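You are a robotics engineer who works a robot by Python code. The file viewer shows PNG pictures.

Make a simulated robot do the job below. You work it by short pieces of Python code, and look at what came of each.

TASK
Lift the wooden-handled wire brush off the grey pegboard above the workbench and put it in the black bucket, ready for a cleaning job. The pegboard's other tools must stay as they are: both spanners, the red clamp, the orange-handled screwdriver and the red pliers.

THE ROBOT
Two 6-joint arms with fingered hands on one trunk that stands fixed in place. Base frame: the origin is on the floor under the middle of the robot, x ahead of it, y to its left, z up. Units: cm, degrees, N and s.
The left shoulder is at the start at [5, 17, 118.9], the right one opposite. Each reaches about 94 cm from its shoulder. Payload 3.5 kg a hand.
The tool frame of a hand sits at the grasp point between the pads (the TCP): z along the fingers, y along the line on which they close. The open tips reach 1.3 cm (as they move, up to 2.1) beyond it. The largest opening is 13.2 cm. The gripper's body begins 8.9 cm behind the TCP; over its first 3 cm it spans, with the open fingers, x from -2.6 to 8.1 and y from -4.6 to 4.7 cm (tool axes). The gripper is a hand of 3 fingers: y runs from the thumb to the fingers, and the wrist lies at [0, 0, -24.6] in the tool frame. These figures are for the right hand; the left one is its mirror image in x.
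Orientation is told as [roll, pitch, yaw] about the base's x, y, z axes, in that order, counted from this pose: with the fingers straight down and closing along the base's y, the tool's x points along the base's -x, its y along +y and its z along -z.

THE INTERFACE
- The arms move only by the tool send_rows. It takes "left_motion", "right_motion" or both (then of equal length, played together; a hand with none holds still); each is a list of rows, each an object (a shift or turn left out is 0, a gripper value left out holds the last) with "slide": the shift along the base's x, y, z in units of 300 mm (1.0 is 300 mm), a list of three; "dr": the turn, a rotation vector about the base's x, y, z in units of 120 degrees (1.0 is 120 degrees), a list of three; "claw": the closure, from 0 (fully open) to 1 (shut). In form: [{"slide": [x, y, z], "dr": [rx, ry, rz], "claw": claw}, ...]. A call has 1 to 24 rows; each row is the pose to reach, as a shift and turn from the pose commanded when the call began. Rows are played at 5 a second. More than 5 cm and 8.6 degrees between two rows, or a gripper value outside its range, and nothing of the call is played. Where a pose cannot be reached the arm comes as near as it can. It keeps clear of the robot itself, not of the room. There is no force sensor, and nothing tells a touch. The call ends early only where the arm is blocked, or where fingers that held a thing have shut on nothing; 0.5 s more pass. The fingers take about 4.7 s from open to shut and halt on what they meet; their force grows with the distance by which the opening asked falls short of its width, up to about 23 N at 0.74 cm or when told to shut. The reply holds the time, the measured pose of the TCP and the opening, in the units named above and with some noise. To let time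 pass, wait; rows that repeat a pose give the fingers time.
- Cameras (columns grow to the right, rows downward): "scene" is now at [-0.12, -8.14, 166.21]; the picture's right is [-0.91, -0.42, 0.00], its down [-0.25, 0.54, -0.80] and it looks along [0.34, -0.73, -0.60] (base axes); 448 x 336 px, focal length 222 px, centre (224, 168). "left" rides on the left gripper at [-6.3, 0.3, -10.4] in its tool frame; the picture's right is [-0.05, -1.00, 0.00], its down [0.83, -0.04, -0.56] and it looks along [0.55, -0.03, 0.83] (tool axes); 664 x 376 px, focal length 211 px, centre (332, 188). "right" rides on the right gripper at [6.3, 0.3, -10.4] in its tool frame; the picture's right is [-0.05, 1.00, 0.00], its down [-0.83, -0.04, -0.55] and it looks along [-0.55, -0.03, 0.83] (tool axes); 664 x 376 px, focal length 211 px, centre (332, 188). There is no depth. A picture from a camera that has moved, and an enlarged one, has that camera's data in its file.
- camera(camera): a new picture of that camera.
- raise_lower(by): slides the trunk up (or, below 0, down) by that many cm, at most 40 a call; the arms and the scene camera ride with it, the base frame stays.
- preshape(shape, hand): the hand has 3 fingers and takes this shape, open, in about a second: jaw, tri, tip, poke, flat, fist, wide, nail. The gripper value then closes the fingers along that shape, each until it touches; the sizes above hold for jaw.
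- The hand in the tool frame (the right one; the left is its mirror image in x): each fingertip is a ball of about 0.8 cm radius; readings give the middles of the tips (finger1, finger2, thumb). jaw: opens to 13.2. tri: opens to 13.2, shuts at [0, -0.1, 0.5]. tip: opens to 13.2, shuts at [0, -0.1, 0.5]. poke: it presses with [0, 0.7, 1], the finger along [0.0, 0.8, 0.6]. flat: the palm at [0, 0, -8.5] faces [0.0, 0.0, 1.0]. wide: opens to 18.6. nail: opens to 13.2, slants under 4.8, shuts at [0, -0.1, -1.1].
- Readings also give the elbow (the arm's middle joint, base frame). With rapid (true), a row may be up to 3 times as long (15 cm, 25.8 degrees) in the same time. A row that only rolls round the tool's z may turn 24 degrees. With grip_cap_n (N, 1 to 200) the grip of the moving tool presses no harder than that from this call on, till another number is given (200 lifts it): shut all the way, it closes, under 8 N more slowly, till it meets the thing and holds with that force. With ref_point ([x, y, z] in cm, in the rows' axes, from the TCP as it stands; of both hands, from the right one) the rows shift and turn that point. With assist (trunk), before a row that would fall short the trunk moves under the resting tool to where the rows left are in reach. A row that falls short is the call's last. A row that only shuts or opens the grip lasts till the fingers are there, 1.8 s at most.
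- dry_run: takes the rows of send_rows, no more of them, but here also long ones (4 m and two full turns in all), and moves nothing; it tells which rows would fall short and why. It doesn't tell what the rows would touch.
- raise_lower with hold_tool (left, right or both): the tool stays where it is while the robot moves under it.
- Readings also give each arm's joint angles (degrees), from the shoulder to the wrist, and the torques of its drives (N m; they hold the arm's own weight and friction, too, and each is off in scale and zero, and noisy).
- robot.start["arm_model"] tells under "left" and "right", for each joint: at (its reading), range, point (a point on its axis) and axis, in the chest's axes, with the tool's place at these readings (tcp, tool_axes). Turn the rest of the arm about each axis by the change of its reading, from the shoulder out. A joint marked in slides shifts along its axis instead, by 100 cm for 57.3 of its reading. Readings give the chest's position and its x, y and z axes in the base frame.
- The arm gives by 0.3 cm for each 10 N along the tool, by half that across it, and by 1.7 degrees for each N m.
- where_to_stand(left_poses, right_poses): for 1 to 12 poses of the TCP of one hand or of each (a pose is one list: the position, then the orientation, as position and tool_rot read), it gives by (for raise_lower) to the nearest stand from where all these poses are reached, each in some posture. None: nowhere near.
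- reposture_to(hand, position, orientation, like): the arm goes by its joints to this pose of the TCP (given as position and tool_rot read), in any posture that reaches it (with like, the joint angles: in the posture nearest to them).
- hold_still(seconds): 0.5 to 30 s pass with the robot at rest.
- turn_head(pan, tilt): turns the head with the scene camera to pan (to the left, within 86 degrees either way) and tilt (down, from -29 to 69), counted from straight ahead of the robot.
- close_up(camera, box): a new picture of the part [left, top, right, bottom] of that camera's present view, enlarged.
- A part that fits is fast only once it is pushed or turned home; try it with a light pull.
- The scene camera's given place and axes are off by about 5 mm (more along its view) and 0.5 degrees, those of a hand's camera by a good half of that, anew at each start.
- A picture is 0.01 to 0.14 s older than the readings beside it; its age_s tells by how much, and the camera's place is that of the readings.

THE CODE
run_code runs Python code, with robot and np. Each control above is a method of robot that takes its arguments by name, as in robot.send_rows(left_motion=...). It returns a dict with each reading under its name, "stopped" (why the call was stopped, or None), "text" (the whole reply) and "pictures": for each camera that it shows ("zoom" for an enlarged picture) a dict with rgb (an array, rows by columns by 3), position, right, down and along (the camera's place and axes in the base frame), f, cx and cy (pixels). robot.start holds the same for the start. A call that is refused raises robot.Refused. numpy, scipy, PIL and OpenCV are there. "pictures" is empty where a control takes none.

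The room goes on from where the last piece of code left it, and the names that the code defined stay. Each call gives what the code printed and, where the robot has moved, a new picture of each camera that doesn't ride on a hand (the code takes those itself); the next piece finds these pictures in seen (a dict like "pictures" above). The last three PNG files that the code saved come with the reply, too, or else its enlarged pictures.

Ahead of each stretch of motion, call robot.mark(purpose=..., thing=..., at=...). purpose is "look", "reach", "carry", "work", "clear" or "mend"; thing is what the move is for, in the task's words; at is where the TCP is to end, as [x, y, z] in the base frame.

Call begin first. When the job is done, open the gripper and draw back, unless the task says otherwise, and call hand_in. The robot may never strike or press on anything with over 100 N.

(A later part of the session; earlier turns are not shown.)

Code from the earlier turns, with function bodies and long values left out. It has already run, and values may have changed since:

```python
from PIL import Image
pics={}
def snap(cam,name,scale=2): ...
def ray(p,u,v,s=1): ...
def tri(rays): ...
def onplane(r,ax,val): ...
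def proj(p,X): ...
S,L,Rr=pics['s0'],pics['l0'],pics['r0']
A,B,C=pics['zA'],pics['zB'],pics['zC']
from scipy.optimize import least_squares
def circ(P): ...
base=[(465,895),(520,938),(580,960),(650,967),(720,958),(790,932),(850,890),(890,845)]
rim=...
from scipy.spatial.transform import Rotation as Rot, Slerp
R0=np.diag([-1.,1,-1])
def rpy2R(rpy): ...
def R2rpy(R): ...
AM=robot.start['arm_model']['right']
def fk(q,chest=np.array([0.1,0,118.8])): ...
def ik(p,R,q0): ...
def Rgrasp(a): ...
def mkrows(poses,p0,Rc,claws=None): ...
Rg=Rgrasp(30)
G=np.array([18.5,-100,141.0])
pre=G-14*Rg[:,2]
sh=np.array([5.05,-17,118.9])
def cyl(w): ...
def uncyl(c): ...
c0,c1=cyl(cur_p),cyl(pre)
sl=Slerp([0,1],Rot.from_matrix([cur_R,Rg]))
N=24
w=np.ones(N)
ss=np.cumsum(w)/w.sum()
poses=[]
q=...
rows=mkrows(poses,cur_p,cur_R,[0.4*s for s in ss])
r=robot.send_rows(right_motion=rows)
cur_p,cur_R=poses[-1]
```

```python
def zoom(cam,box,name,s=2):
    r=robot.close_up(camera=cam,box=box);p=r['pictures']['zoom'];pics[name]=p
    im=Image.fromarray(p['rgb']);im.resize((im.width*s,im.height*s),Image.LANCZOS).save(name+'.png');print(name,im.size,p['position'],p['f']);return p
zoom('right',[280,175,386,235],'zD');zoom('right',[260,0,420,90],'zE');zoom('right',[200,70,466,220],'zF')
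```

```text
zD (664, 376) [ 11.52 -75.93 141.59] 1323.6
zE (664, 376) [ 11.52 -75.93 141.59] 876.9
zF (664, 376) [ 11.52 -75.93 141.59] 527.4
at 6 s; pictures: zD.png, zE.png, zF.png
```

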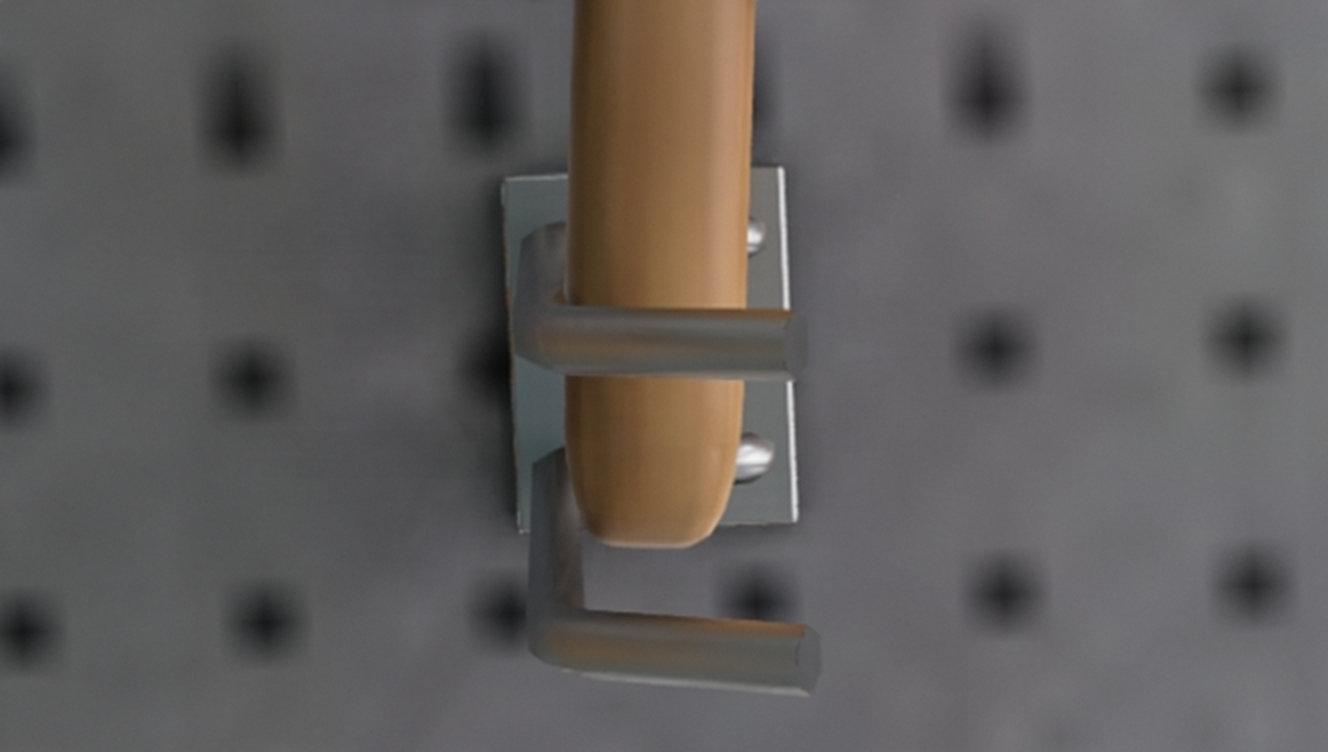

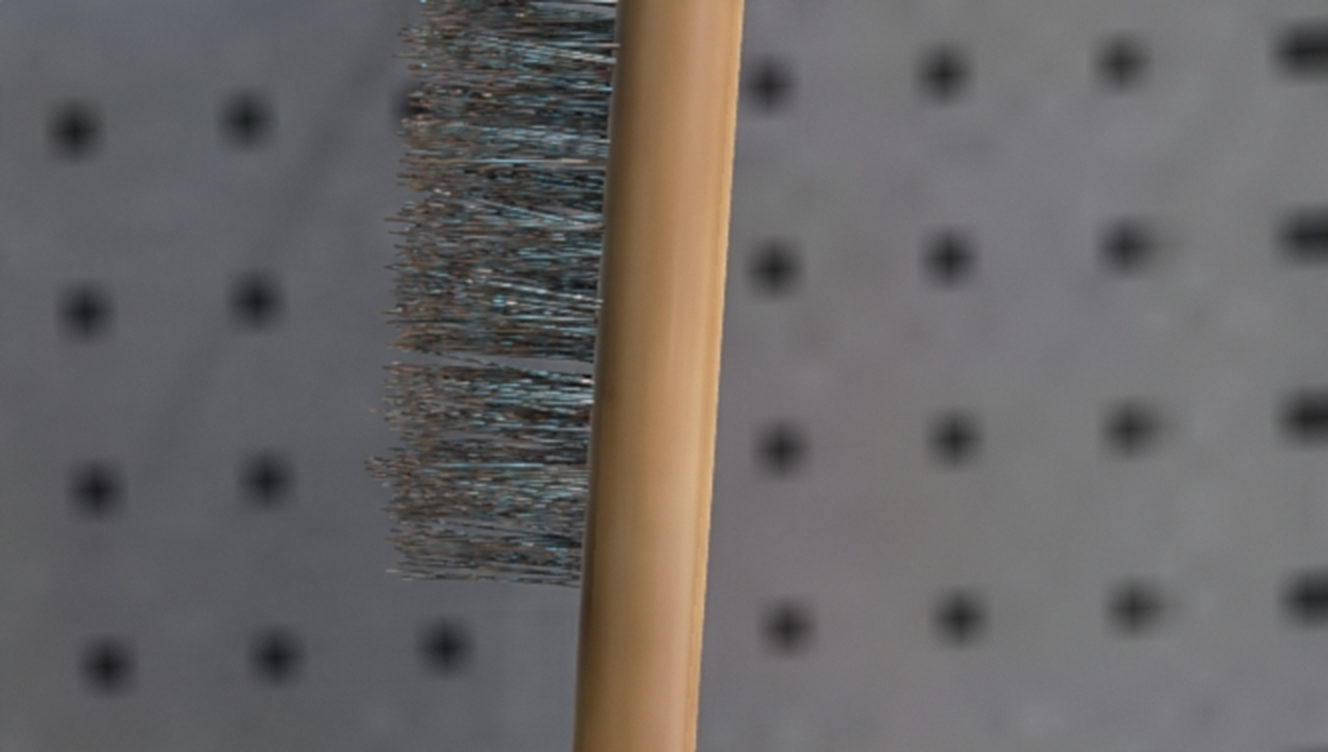

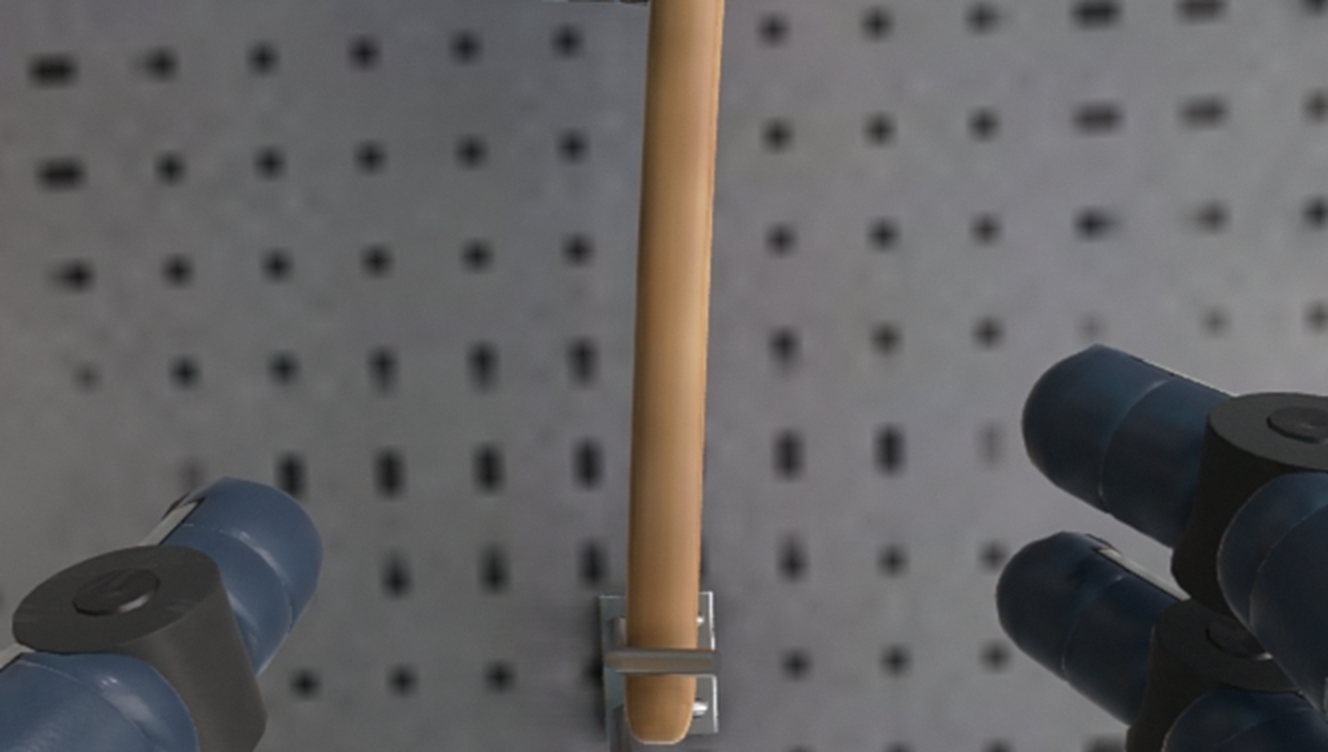

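```python
D,E,F=pics['zD'],pics['zE'],pics['zF']
for n,a,b in [('plateTL',(745,445),(783,167)),('plateTR',(997,470),(798,521)),('plateBR',(950,665),(519,532)),('tipL',(694,610),(797,345)),('tipR',(860,630),(810,660)),('tail',(842,655),(648,548))]:
    print(n,tri([ray(B,*a,3),ray(D,*b,2)]))
print('bristle',tri([ray(A,990,632,3),ray(E,580,585,2)]))
# centre line: plane from scene silhouette mid line, rays from the hand camera
def inter(planeRays,r):
    (o,d1),(_,d2)=planeRays;n=np.cross(d1,d2);o2,d=r;return o2+d*((o-o2)@n)/(d@n)
pl=[ray(B,0,490,3),ray(B,660,627,3)]
for uv in [(662,630),(667,480),(673,300),(680,150),(686,10)]:
    print(uv,inter(pl,ray(F,*uv,2)))
pl2=[ray(A,300,394,3),ray(A,950,549,3)]
for uv in [(646,560),(662,300),(681,10)]:
    print(uv,inter(pl2,ray(E,*uv,2)))
for uv in [(636,300),(710,300),(643,150),(717,150),(627,630),(698,630)]: print(uv,onplane(ray(F,*uv,2),1,-100.5))
for uv in [(200,465),(200,590),(600,550),(600,678)]: print(uv,onplane(ray(B,*uv,3),1,-100.8))
for uv in [(600,395),(600,535)]: print(uv,onplane(ray(A,*uv,3),1,-100.8))
print([onplane(ray(F,*uv,2),1,-103.3) for uv in [(170,167),(984,123),(772,29),(795,663)]])
```

```text
plateTL (array([   9.95, -101.82,  142.34]), [np.float64(0.2795239035406618), np.float64(0.27952390354064843)])
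plateTR (array([   6.45, -101.6 ,  142.39]), [np.float64(0.2885037442314817), np.float64(0.2885037442314899)])
plateBR (array([   6.49, -101.24,  139.71]), [np.float64(0.2919859196786113), np.float64(0.2919859196786186)])
tipL (array([  9.29, -93.64, 142.22]), [np.float64(0.2754883264618354), np.float64(0.27548832646183197)])
tipR (array([  7.15, -93.49, 142.24]), [np.float64(0.2679709011094339), np.float64(0.26797090110946176)])
tail (array([  7.48, -95.86, 141.16]), [np.float64(0.33561571855136313), np.float64(0.33561571855136896)])
bristle (array([ 21.96, -97.57, 141.17]), [np.float64(0.2401232547878846), np.float64(0.24012325478787339)])
(662, 630) [  9.31 -97.18 141.05]
(667, 480) [ 12.33 -97.2  141.28]
(673, 300) [ 15.88 -97.21 141.56]
(680, 150) [ 18.72 -97.08 141.82]
(686, 10) [ 21.32 -97.   142.04]
(646, 560) [ 21.8  -97.17 142.11]
(662, 300) [ 24.69 -97.18 142.41]
(681, 10) [ 27.81 -97.13 142.76]
(636, 300) [  16.59 -100.5   140.7 ]
(710, 300) [  16.51 -100.5   142.4 ]
(643, 150) [  19.93 -100.5   141.01]
(717, 150) [  19.84 -100.5   142.69]
(627, 630) [   9.   -100.5   140.14]
(698, 630) [   8.93 -100.5   141.81]
(200, 465) [  17.76 -100.8   141.59]
(200, 590) [  17.48 -100.8   139.81]
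(600, 550) [  11.79 -100.8   141.08]
(600, 678) [  11.44 -100.8   139.28]
(600, 395) [  29.5  -100.8   142.87]
(600, 535) [  29.32 -100.8   140.81]
[array([  21.1 , -103.3 ,  128.83]), array([  21.1 , -103.3 ,  149.52]), array([  23.67, -103.3 ,  144.31]), array([   7.67, -103.3 ,  144.32])]
at 6 s; pictures: none, as the robot has not moved
```

```python
cur_p=np.array([11.3,-88.02,141.33])
slope=Rot.from_rotvec([0,-np.radians(4.9),0]).as_matrix()
Rg2=slope@Rgrasp(30)
Bc=np.array([18.5,-97.3,141.8])
G=Bc-0.35*Rg2[:,2]
def line(p0,Ra,p1,Rb,n,ease=True):
    sl=Slerp([0,1],Rot.from_matrix([Ra,Rb]));out=[]
    for i in range(1,n+1):
        s=i/n
        if ease: s=0.5*s+0.5*(3*s*s-2*s**3)
        out.append((p0+(p1-p0)*s,sl(min(s,1)).as_matrix()))
    return out
def show(r):
    for k in ['stopped','time','right_position','right_tool_rot','right_opening','right_fingertips','right_joint angles','right_joint torques','chest position']: print(k,r[k])
def go(poses,claws=None,**kw):
    global cur_p,cur_R
    rows=mkrows(poses,cur_p,cur_R,claws);r=robot.send_rows(right_motion=rows,**kw);show(r)
    cur_p,cur_R=poses[-1];print('cmd',cur_p,R2rpy(cur_R));return r
poses=line(cur_p,cur_R,G-3.5*Rg2[:,2],Rg2,5)
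robot.mark(purpose='reach',thing='wooden-handled wire brush',at=G.tolist())
r=go(poses,np.linspace(.44,.6,5))
snap('right','r2');zoom('right',[200,60,466,210],'zG');zoom('right',[250,210,410,300],'zH')
```

```text
max step [1.97 1.22]
stopped None
time 8.0
right_position [16.61, -93.64, 141.36]
right_tool_rot [92.3, 4.4, -150.0]
right_opening 5.09
right_fingertips [[1.19, 3.26, 0.52], [-1.19, 3.34, 0.46], [0.02, -3.4, 0.35]]
right_joint angles [90.6, 111.4, 0.0, 10.0, 61.4, -35.2, -50.5]
right_joint torques [2.24, 11.36, 1.21, 9.0, 0.69, 0.6, 0.07]
chest position [-0.04, -0.16, 118.81]
cmd [ 16.58 -93.97 141.64] [  92.45    4.24 -149.91]
r2 {'position': [16.88, -81.56, 141.75], 'right': [-0.132, -0.03, 0.991], 'down': [-0.989, 0.065, -0.13], 'along': [-0.061, -0.998, -0.038], 'f': 211.3, 'cx': 332.0, 'cy': 188.0, 'age_s': 0.041}
zG (664, 376) [ 16.88 -81.56 141.75] 527.4
zH (664, 376) [ 16.88 -81.56 141.75] 876.9
at 8 s; pictures: scene, r2.png, zG.png, zH.png
```

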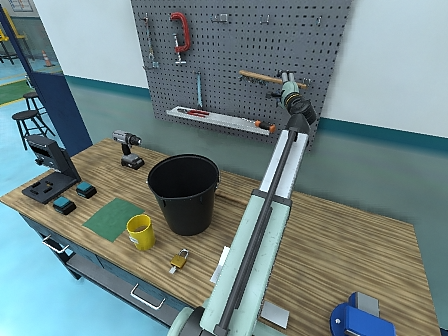

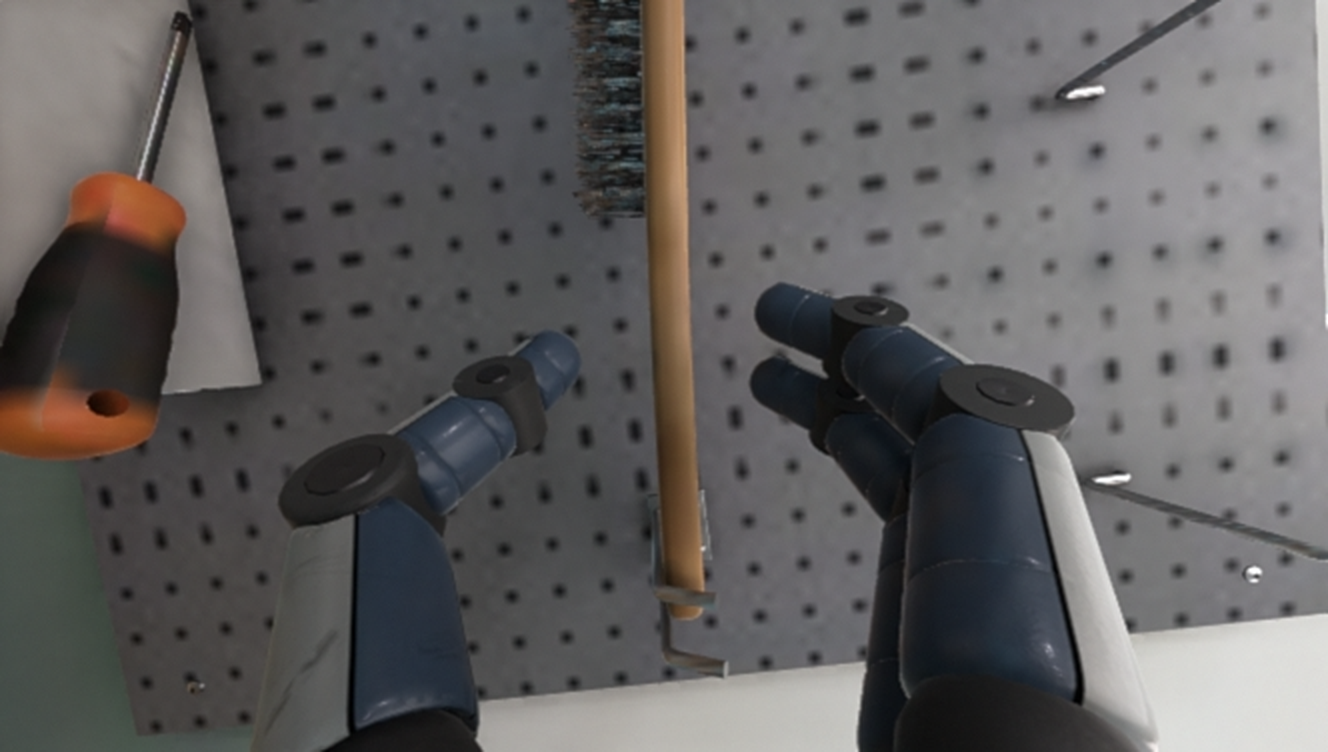

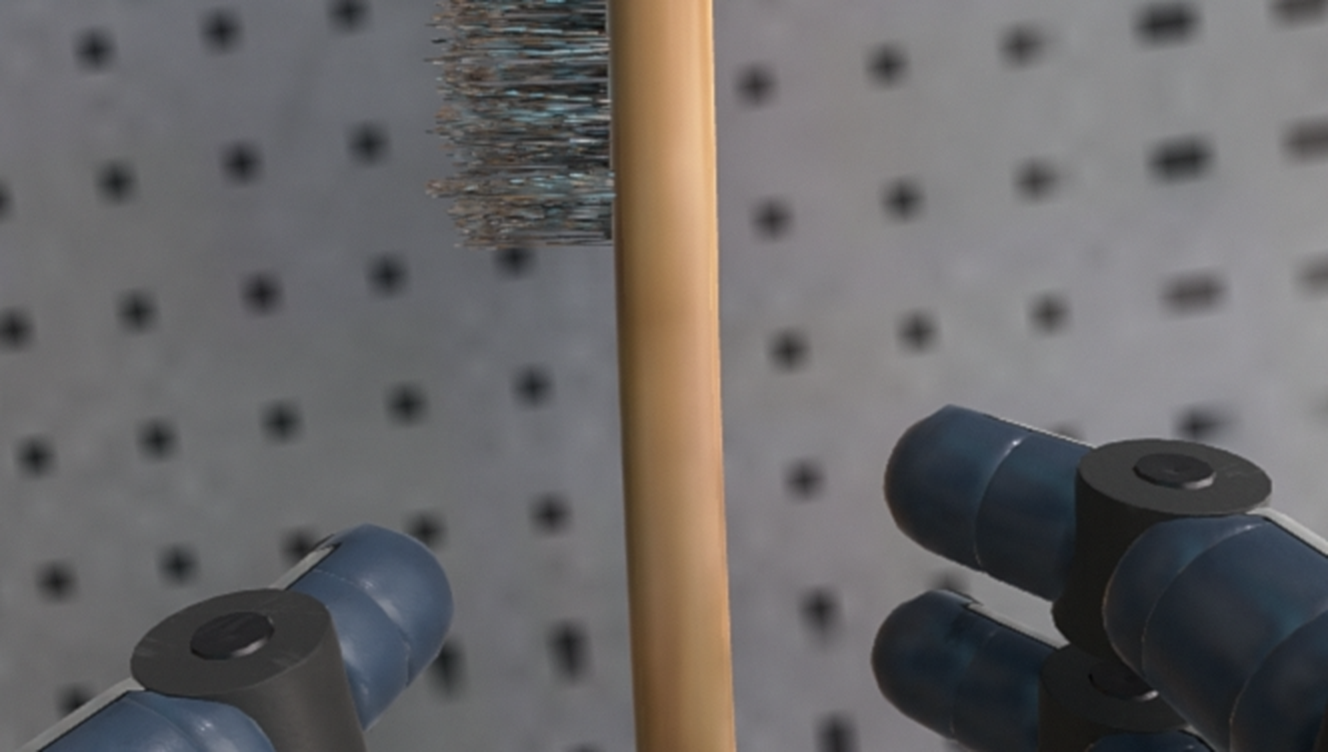

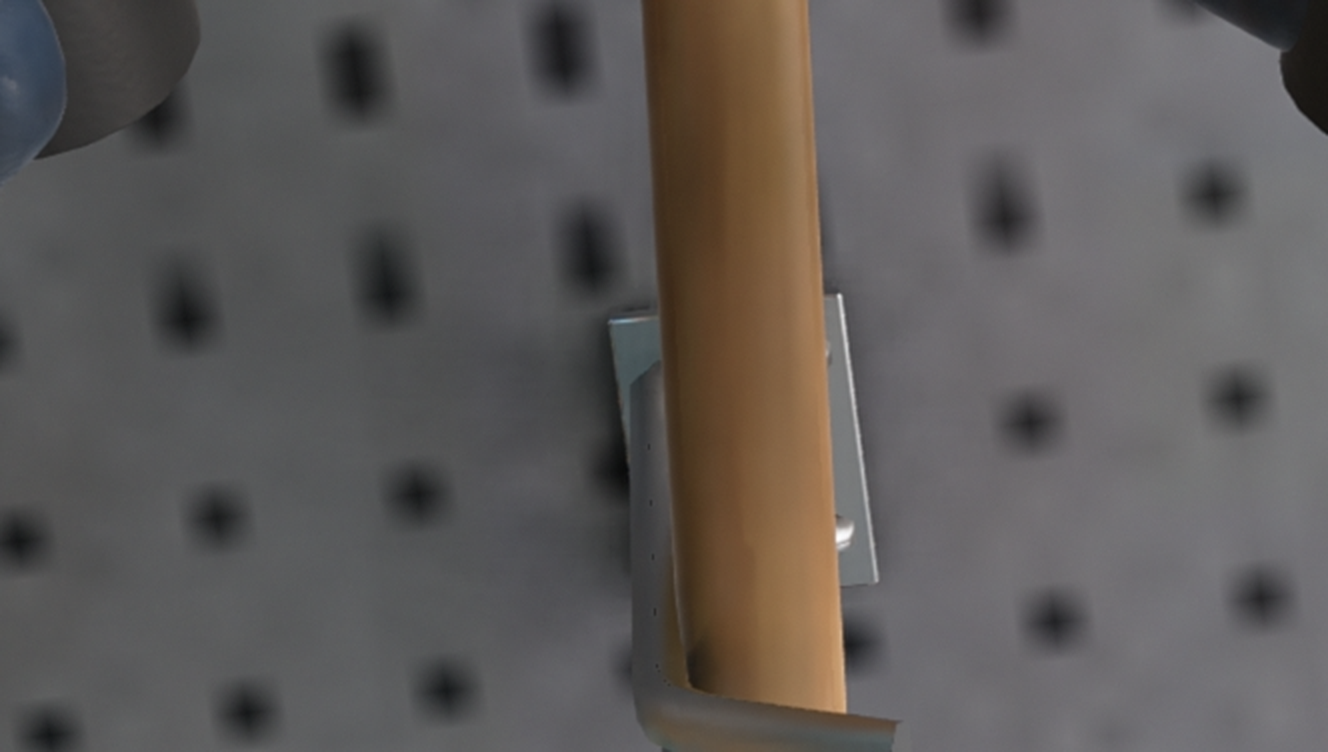

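```python
Gz,H,R2=pics['zG'],pics['zH'],pics['r2']
zoom('right',[290,280,396,340],'zI')
print('plate',tri([ray(D,783,167,2),ray(H,842,294,2)]),tri([ray(D,798,521,2),ray(H,878,582,2)]))
print('tail',tri([ray(D,648,548,2),ray(R2,686,619,2)]))
print('tipR',tri([ray(D,810,660,2),ray(R2,725,668,2)]))
print('bristle',tri([ray(E,580,585,2),ray(Gz,612,245,2)]),tri([ray(E,366,464,2),ray(Gz,428,188,2)]))
for uv in [(612,100),(715,100),(620,400),(722,400),(633,700),(733,700)]: print(uv,onplane(ray(Gz,*uv,2),1,-97.3))
for uv in [(636,300),(710,300),(643,150),(717,150),(627,630),(698,630)]: print(uv,onplane(ray(F,*uv,2),1,-97.3))
Rm=rpy2R(r['right_tool_rot']);pm=R2['position']-Rm@np.array([6.3,.3,-10.4]);print(pm)
for t in r['right_fingertips']: print(proj(Gz,pm+Rm@np.array(t))*2)
p=zoom('scene',[255,55,315,100],'zJ',3)
for t in r['right_fingertips']: print(proj(p,pm+Rm@np.array(t))*3)
```

```text
zI (664, 376) [ 16.88 -81.56 141.75] 1323.6
plate (array([   9.67, -102.36,  142.16]), [np.float64(0.037427601023592307), np.float64(0.03742760102356938)]) (array([   6.11, -102.28,  142.15]), [np.float64(0.04790146872384916), np.float64(0.047901468723839206)])
tail (array([  7.19, -96.19, 140.85]), [np.float64(0.03817975482419778), np.float64(0.038179754824180095)])
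tipR (array([  6.78, -94.22, 142.  ]), [np.float64(0.05526520588139458), np.float64(0.05526520588143113)])
bristle (array([ 21.98, -98.05, 141.26]), [np.float64(0.05615971001552941), np.float64(0.05615971001556462)]) (array([ 22.33, -95.77, 139.01]), [np.float64(0.05509414567388986), np.float64(0.05509414567394702)])
(612, 100) [ 23.79 -97.3  141.5 ]
(715, 100) [ 23.58 -97.3  142.98]
(620, 400) [ 19.52 -97.3  141.04]
(722, 400) [ 19.32 -97.3  142.53]
(633, 700) [ 15.08 -97.3  140.64]
(733, 700) [ 14.89 -97.3  142.12]
(636, 300) [ 15.93 -97.3  140.82]
(710, 300) [ 15.86 -97.3  142.29]
(643, 150) [ 18.84 -97.3  141.09]
(717, 150) [ 18.76 -97.3  142.55]
(627, 630) [  9.33 -97.3  140.33]
(698, 630) [  9.27 -97.3  141.78]
[ 16.63 -93.72 141.38]
[947.01 469.15]
[935.81 647.51]
[376.38 593.1 ]
zJ (448, 336) [ -0.23  -8.25 166.21] 1658.2
[536.91 458.52]
[680.2  462.94]
[514.63 870.13]
at 8 s; pictures: zI.png, zJ.png
```

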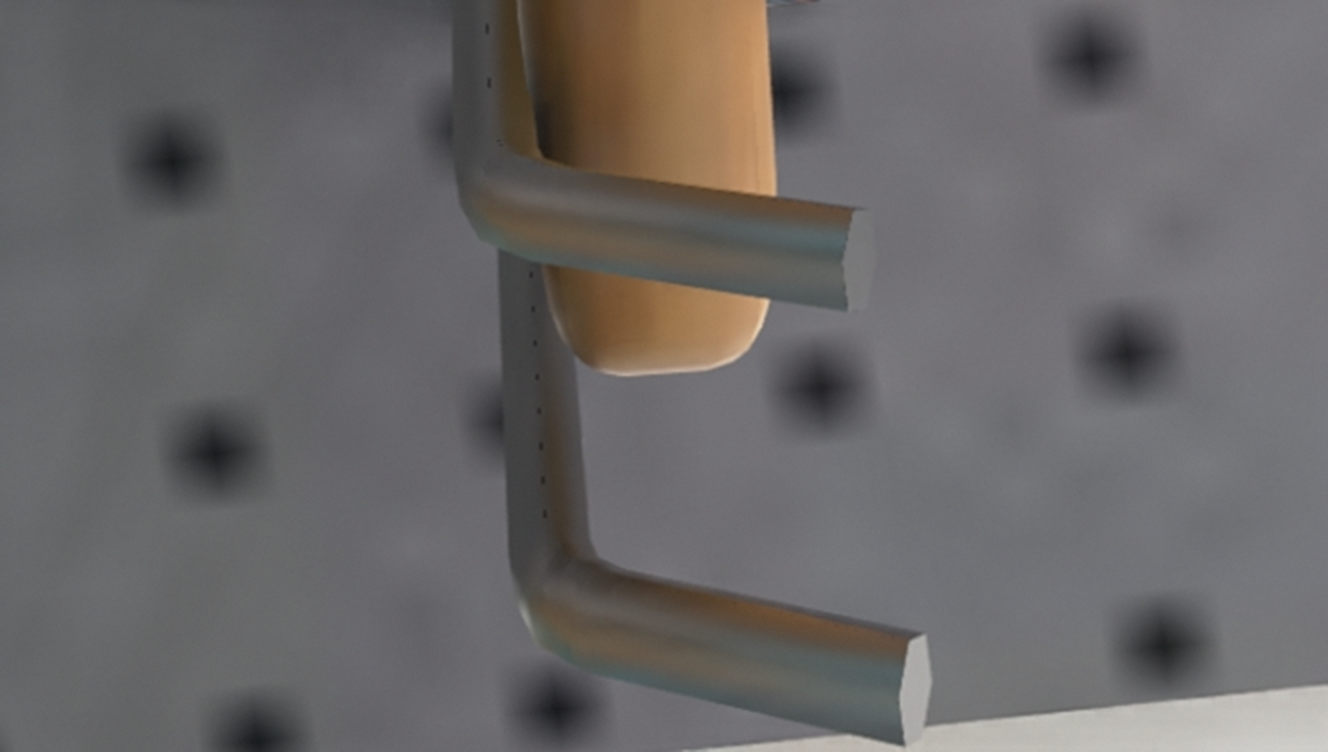

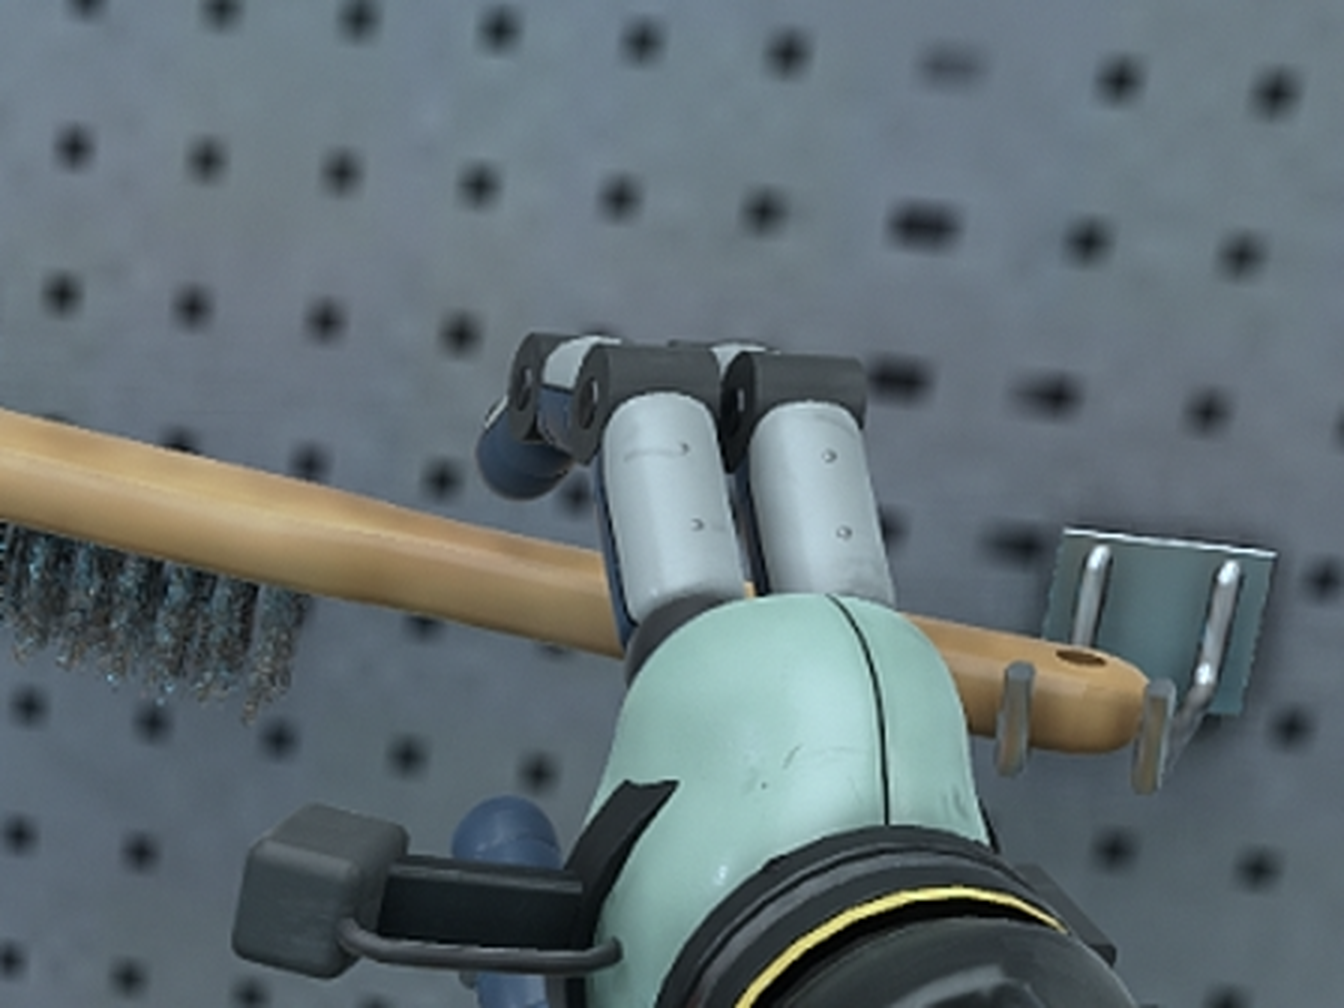

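```python
I=pics['zI']
def pitchY(p,a,b,n,s=2):
    P=onplane(ray(p,*a,s),1,-102);Q=onplane(ray(p,*b,s),1,-102);d=np.linalg.norm(P-Q)/n
    return p['position'][1]+(-102-p['position'][1])*2.54/d
print('G',pitchY(Gz,(116,181),(886,65),6),pitchY(Gz,(35,456),(917,331),7),pitchY(Gz,(755,85),(804,479),3),pitchY(Gz,(94,49),(178,565),4))
print('F',pitchY(F,(170,167),(984,123),8),pitchY(F,(772,29),(795,663),6))
print('E',pitchY(E,(75,130),(943,73),5),pitchY(E,(107,666),(959,617),5),pitchY(E,(75,130),(107,666),3))
print('tipR',tri([ray(D,809,660,2),ray(I,916,690,2)]),'tipL',tri([ray(D,796,345,2),ray(I,858,260,2)]),'tail',tri([ray(D,648,548,2),ray(I,665,374,2)]))
# height-only intersection with the scene rays
def zonly(rs,rh):
    ys=np.linspace(-90,-106,1601);dz=[abs(onplane(rs,1,y)[2]-onplane(rh,1,y)[2]) for y in ys];y=ys[np.argmin(dz)];return onplane(rh,1,y)
print('tipL',zonly(ray(B,694,610,3),ray(I,858,260,2)),'tipR',zonly(ray(B,860,630,3),ray(I,916,690,2)),'plate',zonly(ray(B,745,445,3),ray(H,842,294,2)))
for uv in [(663,100),(671,400),(683,700)]: print(inter(pl,ray(Gz,*uv,2)))
print(inter(pl,ray(H,742,300,2)),inter(pl,ray(H,760,600,2)))
```

```text
G -102.63302592813177 -102.63372731429622 -102.63794431405165 -102.56259205875712
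F -102.80017096771725 -101.98900448095118
E -102.85607753688282 -102.84052143262024 -102.7869394940553
tipR (array([  6.81, -94.09, 142.01]), [np.float64(0.03651514645476046), np.float64(0.03651514645474153)]) tipL (array([  9.01, -94.12, 142.01]), [np.float64(0.04154513155480795), np.float64(0.041545131554762096)]) tail (array([  7.21, -96.13, 140.86]), [np.float64(0.03614873491446124), np.float64(0.03614873491445979)])
tipL [  8.38 -95.14 141.98] tipR [  5.97 -95.13 141.99] plate [   9.38 -103.22  142.14]
[ 23.55 -96.99 142.22]
[ 19.43 -97.38 141.79]
[ 14.95 -97.58 141.38]
[ 11.4  -97.54 141.11] [  8.57 -97.46 140.91]
at 8 s; pictures: none, as the robot has not moved
```

```python
cur_p=np.array([16.62,-93.70,141.38])
Bc=np.array([18.5,-96.5,141.72]);G=Bc-0.35*Rg2[:,2]
poses=line(cur_p,cur_R,G,Rg2,4)+[(G,Rg2)]
robot.mark(purpose='reach',thing='wooden-handled wire brush',at=G.tolist())
r=go(poses,[.63,.66,.69,.72,1.0])
snap('right','r3');zoom('scene',[232,50,322,118],'zK',3)
```

```text
max step [0.9 0. ]
stopped None
time 10.9
right_position [18.46, -96.22, 141.68]
right_tool_rot [92.4, 4.4, -149.9]
right_opening 1.03
right_fingertips [[1.21, 1.14, 0.52], [-1.13, 1.16, 0.49], [0.02, -1.25, 0.26]]
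right_joint angles [88.8, 110.7, 0.0, 11.4, 60.5, -33.4, -50.2]
right_joint torques [1.73, 11.15, 0.73, 7.95, 0.67, 0.45, 0.05]
chest position [-0.04, -0.16, 118.81]
cmd [ 18.33 -96.2  141.71] [  92.45    4.24 -149.91]
r3 {'position': [18.66, -84.13, 141.98], 'right': [-0.131, -0.028, 0.991], 'down': [-0.989, 0.066, -0.129], 'along': [-0.061, -0.998, -0.036], 'f': 211.3, 'cx': 332.0, 'cy': 188.0, 'age_s': 0.021}
zK (448, 336) [ -0.23  -8.25 166.21] 1097.3
at 11 s; pictures: scene, r3.png, zK.png
```

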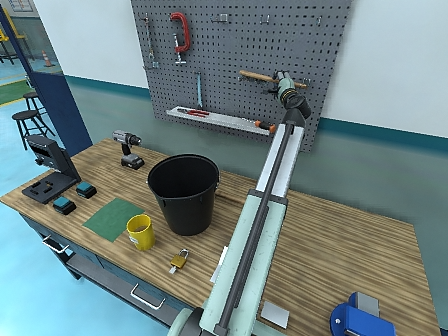

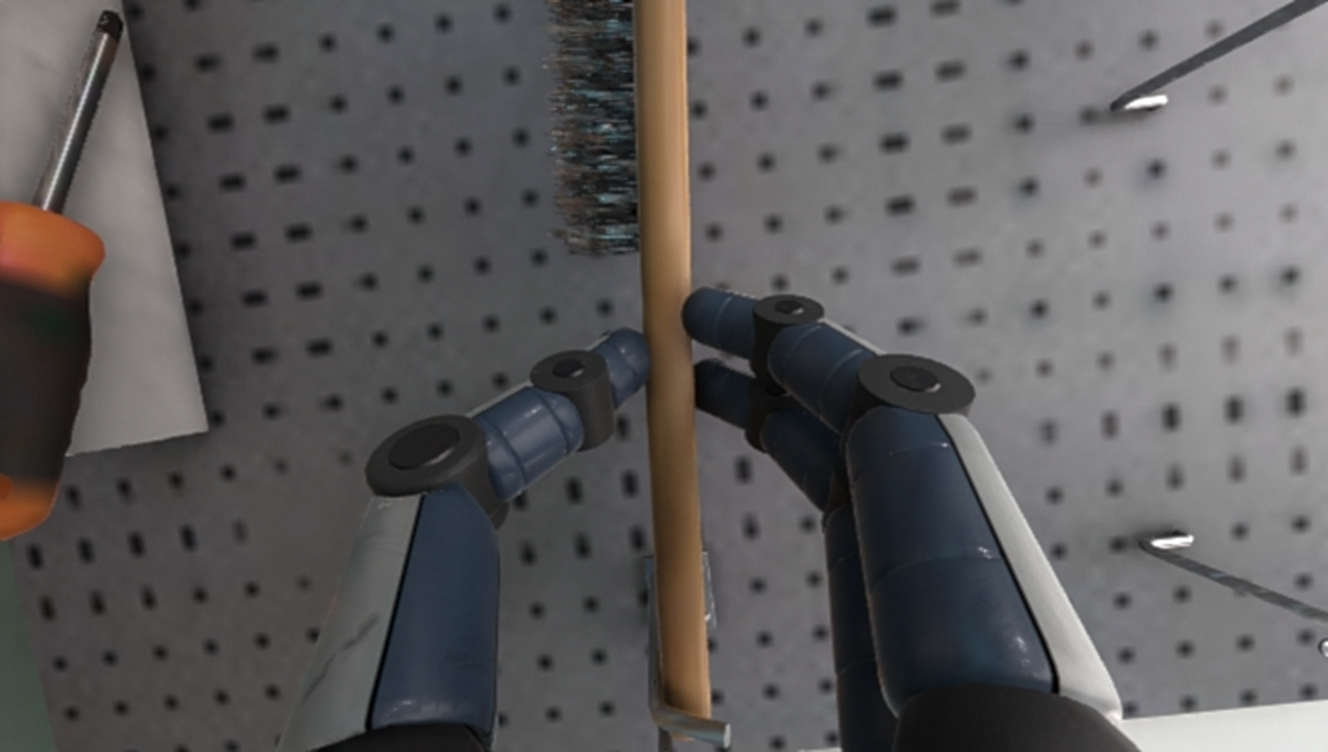

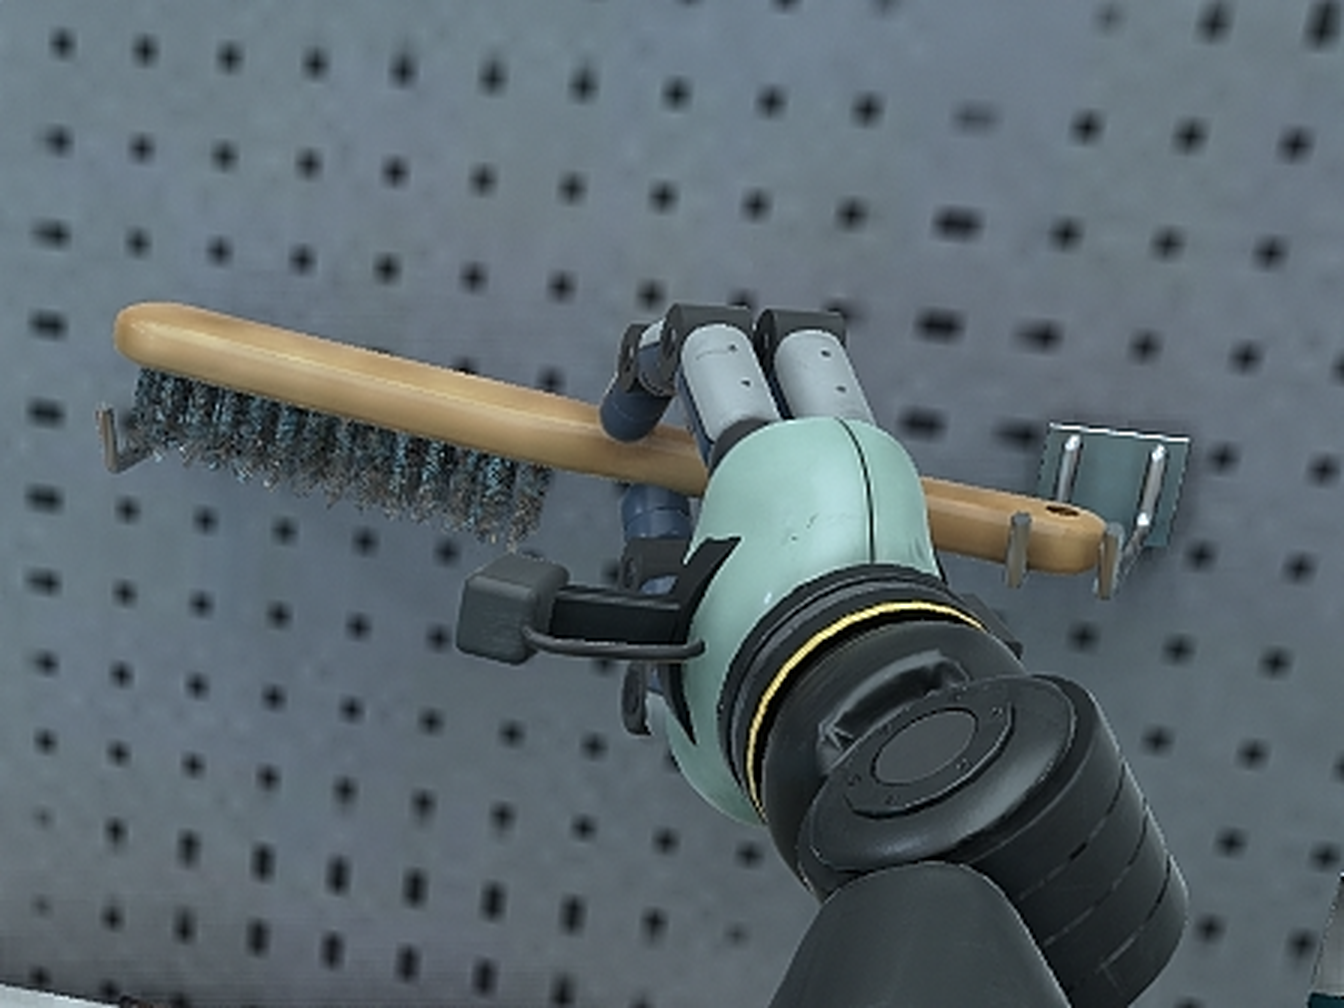

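```python
robot.mark(purpose='carry',thing='wooden-handled wire brush',at=[42.5,-66,97])
poses=line(cur_p,cur_R,cur_p+np.array([0,0.3,4.0]),cur_R,5)
r=go(poses)
snap('right','r4');zoom('scene',[232,45,322,113],'zL',3)
```

```text
max step [0.99 0.  ]
stopped None
time 12.6
right_position [18.28, -95.95, 145.52]
right_tool_rot [92.3, 4.3, -150.0]
right_opening 1.0
right_fingertips [[1.21, 1.14, 0.52], [-1.13, 1.16, 0.49], [0.02, -1.25, 0.26]]
right_joint angles [88.9, 114.2, 0.0, 12.1, 56.1, -35.4, -45.0]
right_joint torques [2.49, 13.17, 0.79, 10.47, 1.01, 0.91, 0.01]
chest position [-0.03, -0.18, 118.81]
cmd [ 18.33 -95.9  145.71] [  92.45    4.24 -149.91]
r4 {'position': [18.48, -83.9, 146.02], 'right': [-0.129, -0.03, 0.991], 'down': [-0.99, 0.066, -0.127], 'along': [-0.061, -0.997, -0.038], 'f': 211.3, 'cx': 332.0, 'cy': 188.0, 'age_s': 0.036}
zL (448, 336) [ -0.22  -8.28 166.21] 1097.3
at 13 s; pictures: scene, r4.png, zL.png
```

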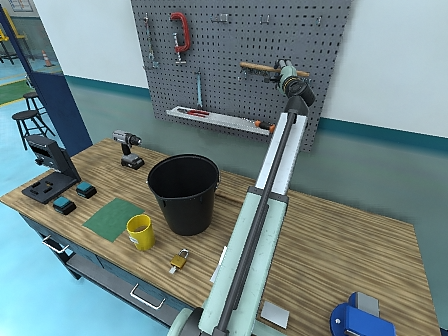

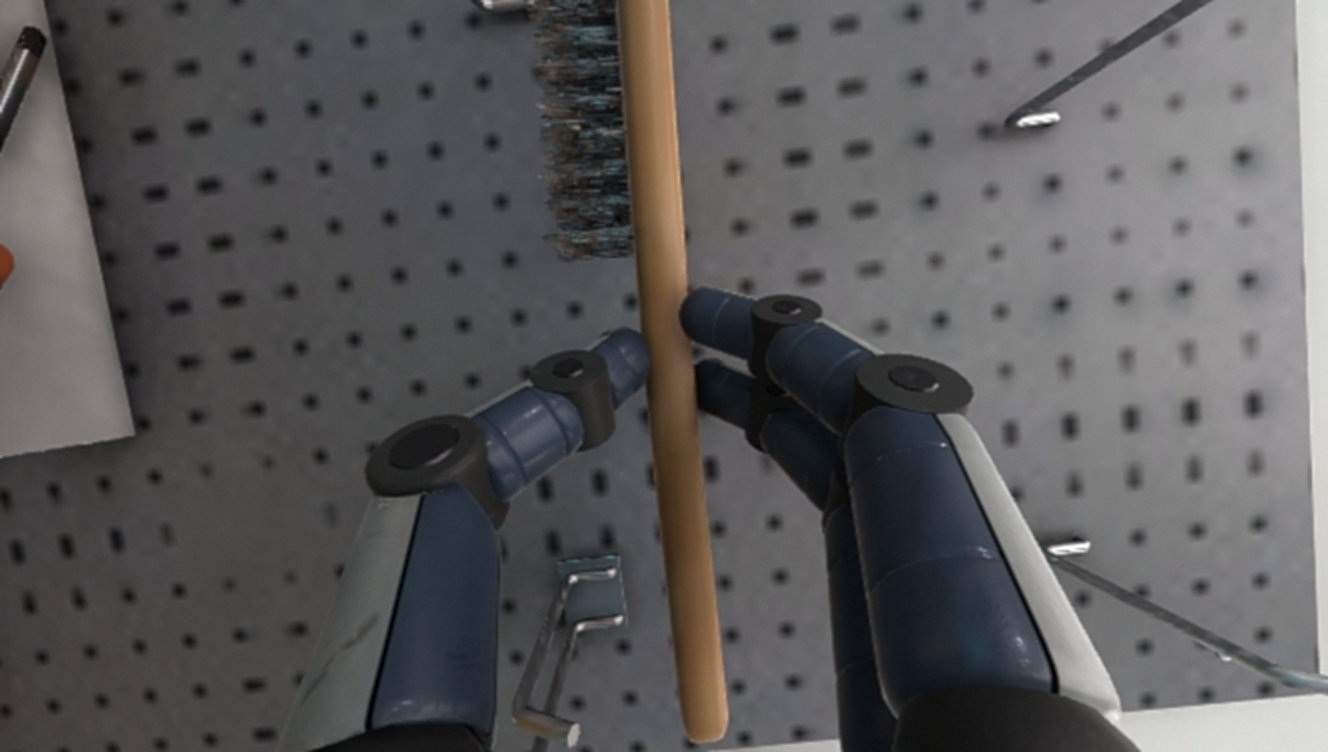

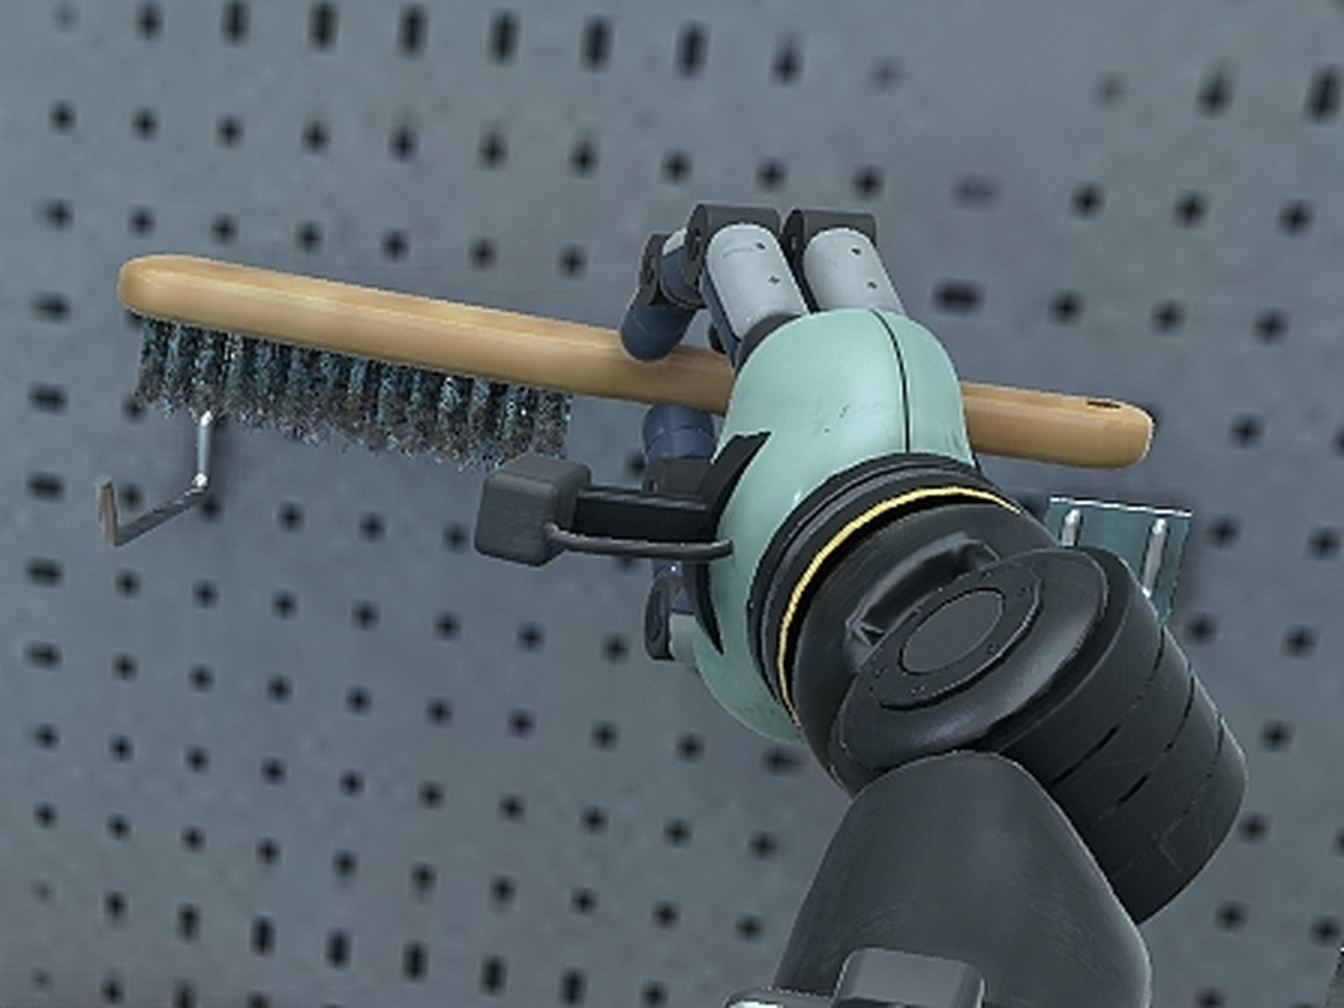

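```python
inner=[(252,370),(285,275),(370,205),(470,162),(650,133),(790,148),(900,205),(955,300)]
for z in (109,110,111): print(z,circ([onplane(ray(C,*uv,3),2,z) for uv in inner]))
print('shelf',tri([ray(pics['r1'],338,261,2),ray(R2,260,383,2)]),tri([ray(pics['r1'],263,230,2),ray(R2,107,403,2)]), tri([ray(pics['r1'],126,213,2),ray(S,808,405,3)]))
db=np.array([np.cos(np.radians(30)),-0.05,0.5]);db/=np.linalg.norm(db);Pb=np.array([0,0,.35])
HEAD=Pb+15.5*db;TAIL=Pb-11.3*db
BK=np.array([43.6,-64.7])
def Rb(t,az=30):
    t=np.radians(t);h=np.array([np.cos(np.radians(az)),np.sin(np.radians(az)),0]);up=np.array([0,0,1.])
    x=np.cos(t)*h-np.sin(t)*up;z=-np.cos(t)*up-np.sin(t)*h
    return np.array([x,np.cross(z,x),z]).T,h
Rab,h=Rb(15)
Pab=np.r_[BK,125.5]-3.0*h+0.8*Rab[:,1]
from scipy.interpolate import CubicSpline
W=np.array([cur_p,cur_p+[0,3,0.7],cur_p+[0.3,7,0.8],[21.5,-79,143.5],[28,-71,137.5],[35.5,-67.5,131.5],Pab])
u=np.r_[0,np.cumsum(np.linalg.norm(np.diff(W,axis=0),axis=1))];cs=CubicSpline(u,W)
N=22;w=np.ones(N);w[:3]=[.45,.7,.9];w[-3:]=[.9,.7,.4];ss=np.cumsum(w)/w.sum()*u[-1]
sl=Slerp([0,1],Rot.from_matrix([cur_R,Rab]))
poses=[];q=np.array(r['right_joint angles'])
for s in ss:
    a=np.clip((s-6)/(u[-1]-6),0,1);a=.5*a+.5*(3*a*a-2*a**3)
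    p=cs(s);R=sl(min(a,1)).as_matrix();poses.append((p,R));q=ik(p,R,q);print(p,q,'head',p+R@HEAD,'tail',p+R@TAIL)
rows=mkrows(poses,cur_p,cur_R);print(robot.dry_run(right_motion=rows)['text'])
```

```text
109 (array([ 44.94, -65.64]), np.float64(13.51652074380919), np.float64(0.13167686131082262))
110 (array([ 44.16, -64.63]), np.float64(13.280259238061511), np.float64(0.12937522066564083))
111 (array([ 43.37, -63.63]), np.float64(13.043997732313931), np.float64(0.12707358002045835))
shelf (array([  17.85, -102.03,  120.94]), [np.float64(0.09220343562739809), np.float64(0.09220343562740248)]) (array([ 17.47, -94.22, 123.91]), [np.float64(0.0970086820914027), np.float64(0.09700868209141447)]) (array([ 17.67, -91.69, 121.27]), [np.float64(0.20405234463283076), np.float64(0.20405234463282673)])
[ 18.31 -94.85 146.02] [ 89.   114.77   0.    11.61  55.83 -35.72 -44.54] head [ 33.97 -95.16 146.59] tail [  7.19 -95.16 145.63]
[ 18.32 -93.2  146.36] [ 88.96 115.72   0.    10.84  54.71 -36.23 -43.18] head [ 33.98 -93.5  146.93] tail [  7.2  -93.5  145.97]
[ 18.42 -91.03 146.56] [ 88.8  116.8    0.     9.78  53.35 -36.75 -41.57] head [ 34.08 -91.34 147.12] tail [  7.3  -91.34 146.17]
[ 18.66 -88.63 146.48] [ 88.42 118.46   0.     8.7   49.2  -38.6  -37.78] head [ 34.33 -88.98 146.76] tail [  7.54 -88.89 146.29]
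[ 19.06 -86.27 146.13] [ 87.69 120.69   0.     7.84  42.63 -42.23 -32.31] head [ 34.73 -86.71 145.77] tail [  7.93 -86.47 146.37]
[ 19.62 -83.97 145.55] [ 86.57 123.     0.     7.13  35.96 -46.75 -27.14] head [ 35.24 -84.48 144.41] tail [  8.51 -84.13 146.3 ]
[ 20.32 -81.77 144.77] [ 84.97 125.29   0.     6.63  29.41 -52.04 -22.49] head [ 35.86 -82.3  142.75] tail [  9.28 -81.9  146.12]
[ 21.18 -79.67 143.84] [ 82.84 127.43   0.     6.35  23.1  -57.94 -18.46] head [ 36.56 -80.15 140.84] tail [ 10.24 -79.83 145.85]
[ 22.19 -77.7  142.79] [ 80.16 129.27   0.     6.3   17.05 -64.25 -15.03] head [ 37.33 -78.05 138.76] tail [ 11.39 -77.95 145.49]
[ 23.33 -75.87 141.65] [ 76.98 130.68   0.     6.5   11.27 -70.74 -12.14] head [ 38.16 -75.99 136.56] tail [ 12.75 -76.27 145.07]
[ 24.61 -74.2  140.44] [ 73.44 131.52   0.     6.92   5.84 -77.23  -9.69] head [ 39.04 -73.97 134.3 ] tail [ 14.29 -74.81 144.56]
[ 26.03 -72.68 139.17] [ 69.71 131.74   0.     7.53   0.84 -83.54  -7.6 ] head [ 39.97 -72.01 132.04] tail [ 16.02 -73.58 143.97]
[ 27.56 -71.33 137.86] [ 65.99 131.34   0.     8.3   -3.61 -89.54  -5.79] head [ 40.96 -70.13 129.81] tail [ 17.92 -72.59 143.28]
[ 29.21 -70.17 136.52] [ 62.46 130.37   0.     9.21  -7.41 -95.14  -4.18] head [ 42.01 -68.36 127.65] tail [ 19.97 -71.84 142.5 ]
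[ 30.96 -69.19 135.16] [  59.26  128.92    0.     10.21  -10.5  -100.27   -2.74] head [ 43.13 -66.71 125.59] tail [ 22.14 -71.3  141.61]
[ 32.76 -68.38 133.74] [  56.46  127.1     0.     11.26  -12.88 -104.86   -1.41] head [ 44.3  -65.21 123.61] tail [ 24.36 -70.95 140.58]
[ 34.58 -67.75 132.27] [  54.07  125.02    0.     12.32  -14.6  -108.86   -0.18] head [ 45.5  -63.88 121.71] tail [ 26.6  -70.79 139.41]
[ 36.39 -67.29 130.73] [  52.09  122.78    0.     13.34  -15.74 -112.23    0.99] head [ 46.73 -62.76 119.85] tail [ 28.8  -70.77 138.08]
[ 38.15 -67.   129.09] [  50.46  120.46    0.     14.3   -16.4  -114.92    2.11] head [ 47.97 -61.85 118.  ] tail [ 30.91 -70.88 136.59]
[ 39.67 -66.87 127.53] [  49.27  118.37    0.     15.08  -16.67 -116.71    3.1 ] head [ 49.08 -61.25 116.33] tail [ 32.7  -71.08 135.12]
[ 40.79 -66.86 126.26] [  48.5   116.77    0.     15.61  -16.71 -117.65    3.84] head [ 49.94 -60.92 114.99] tail [ 34.   -71.28 133.88]
[ 41.4  -66.89 125.5 ] [  48.12  115.86    0.     15.88  -16.69 -118.01    4.27] head [ 50.42 -60.79 114.22] tail [ 34.69 -71.42 133.14]
max step [2.45 6.68]
right hand would fall short: row 20, 21, 22 (row 20: joint 5 at its end (1 is at the shoulder); short by 1.0 cm and 3.0 degrees; no clear posture reaches the last pose from here; it does with the tool turned by [-13.0, -7.0, 4.0] degrees about the base axes; with assist the robot looks for a place from which the rows are in reach)
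right fingertips at the last pose, as now bent (base frame): [[43.0, -67.5, 124.7], [41.0, -68.7, 125.3], [40.9, -66.0, 125.2]]
at 13 s; pictures: scene
```

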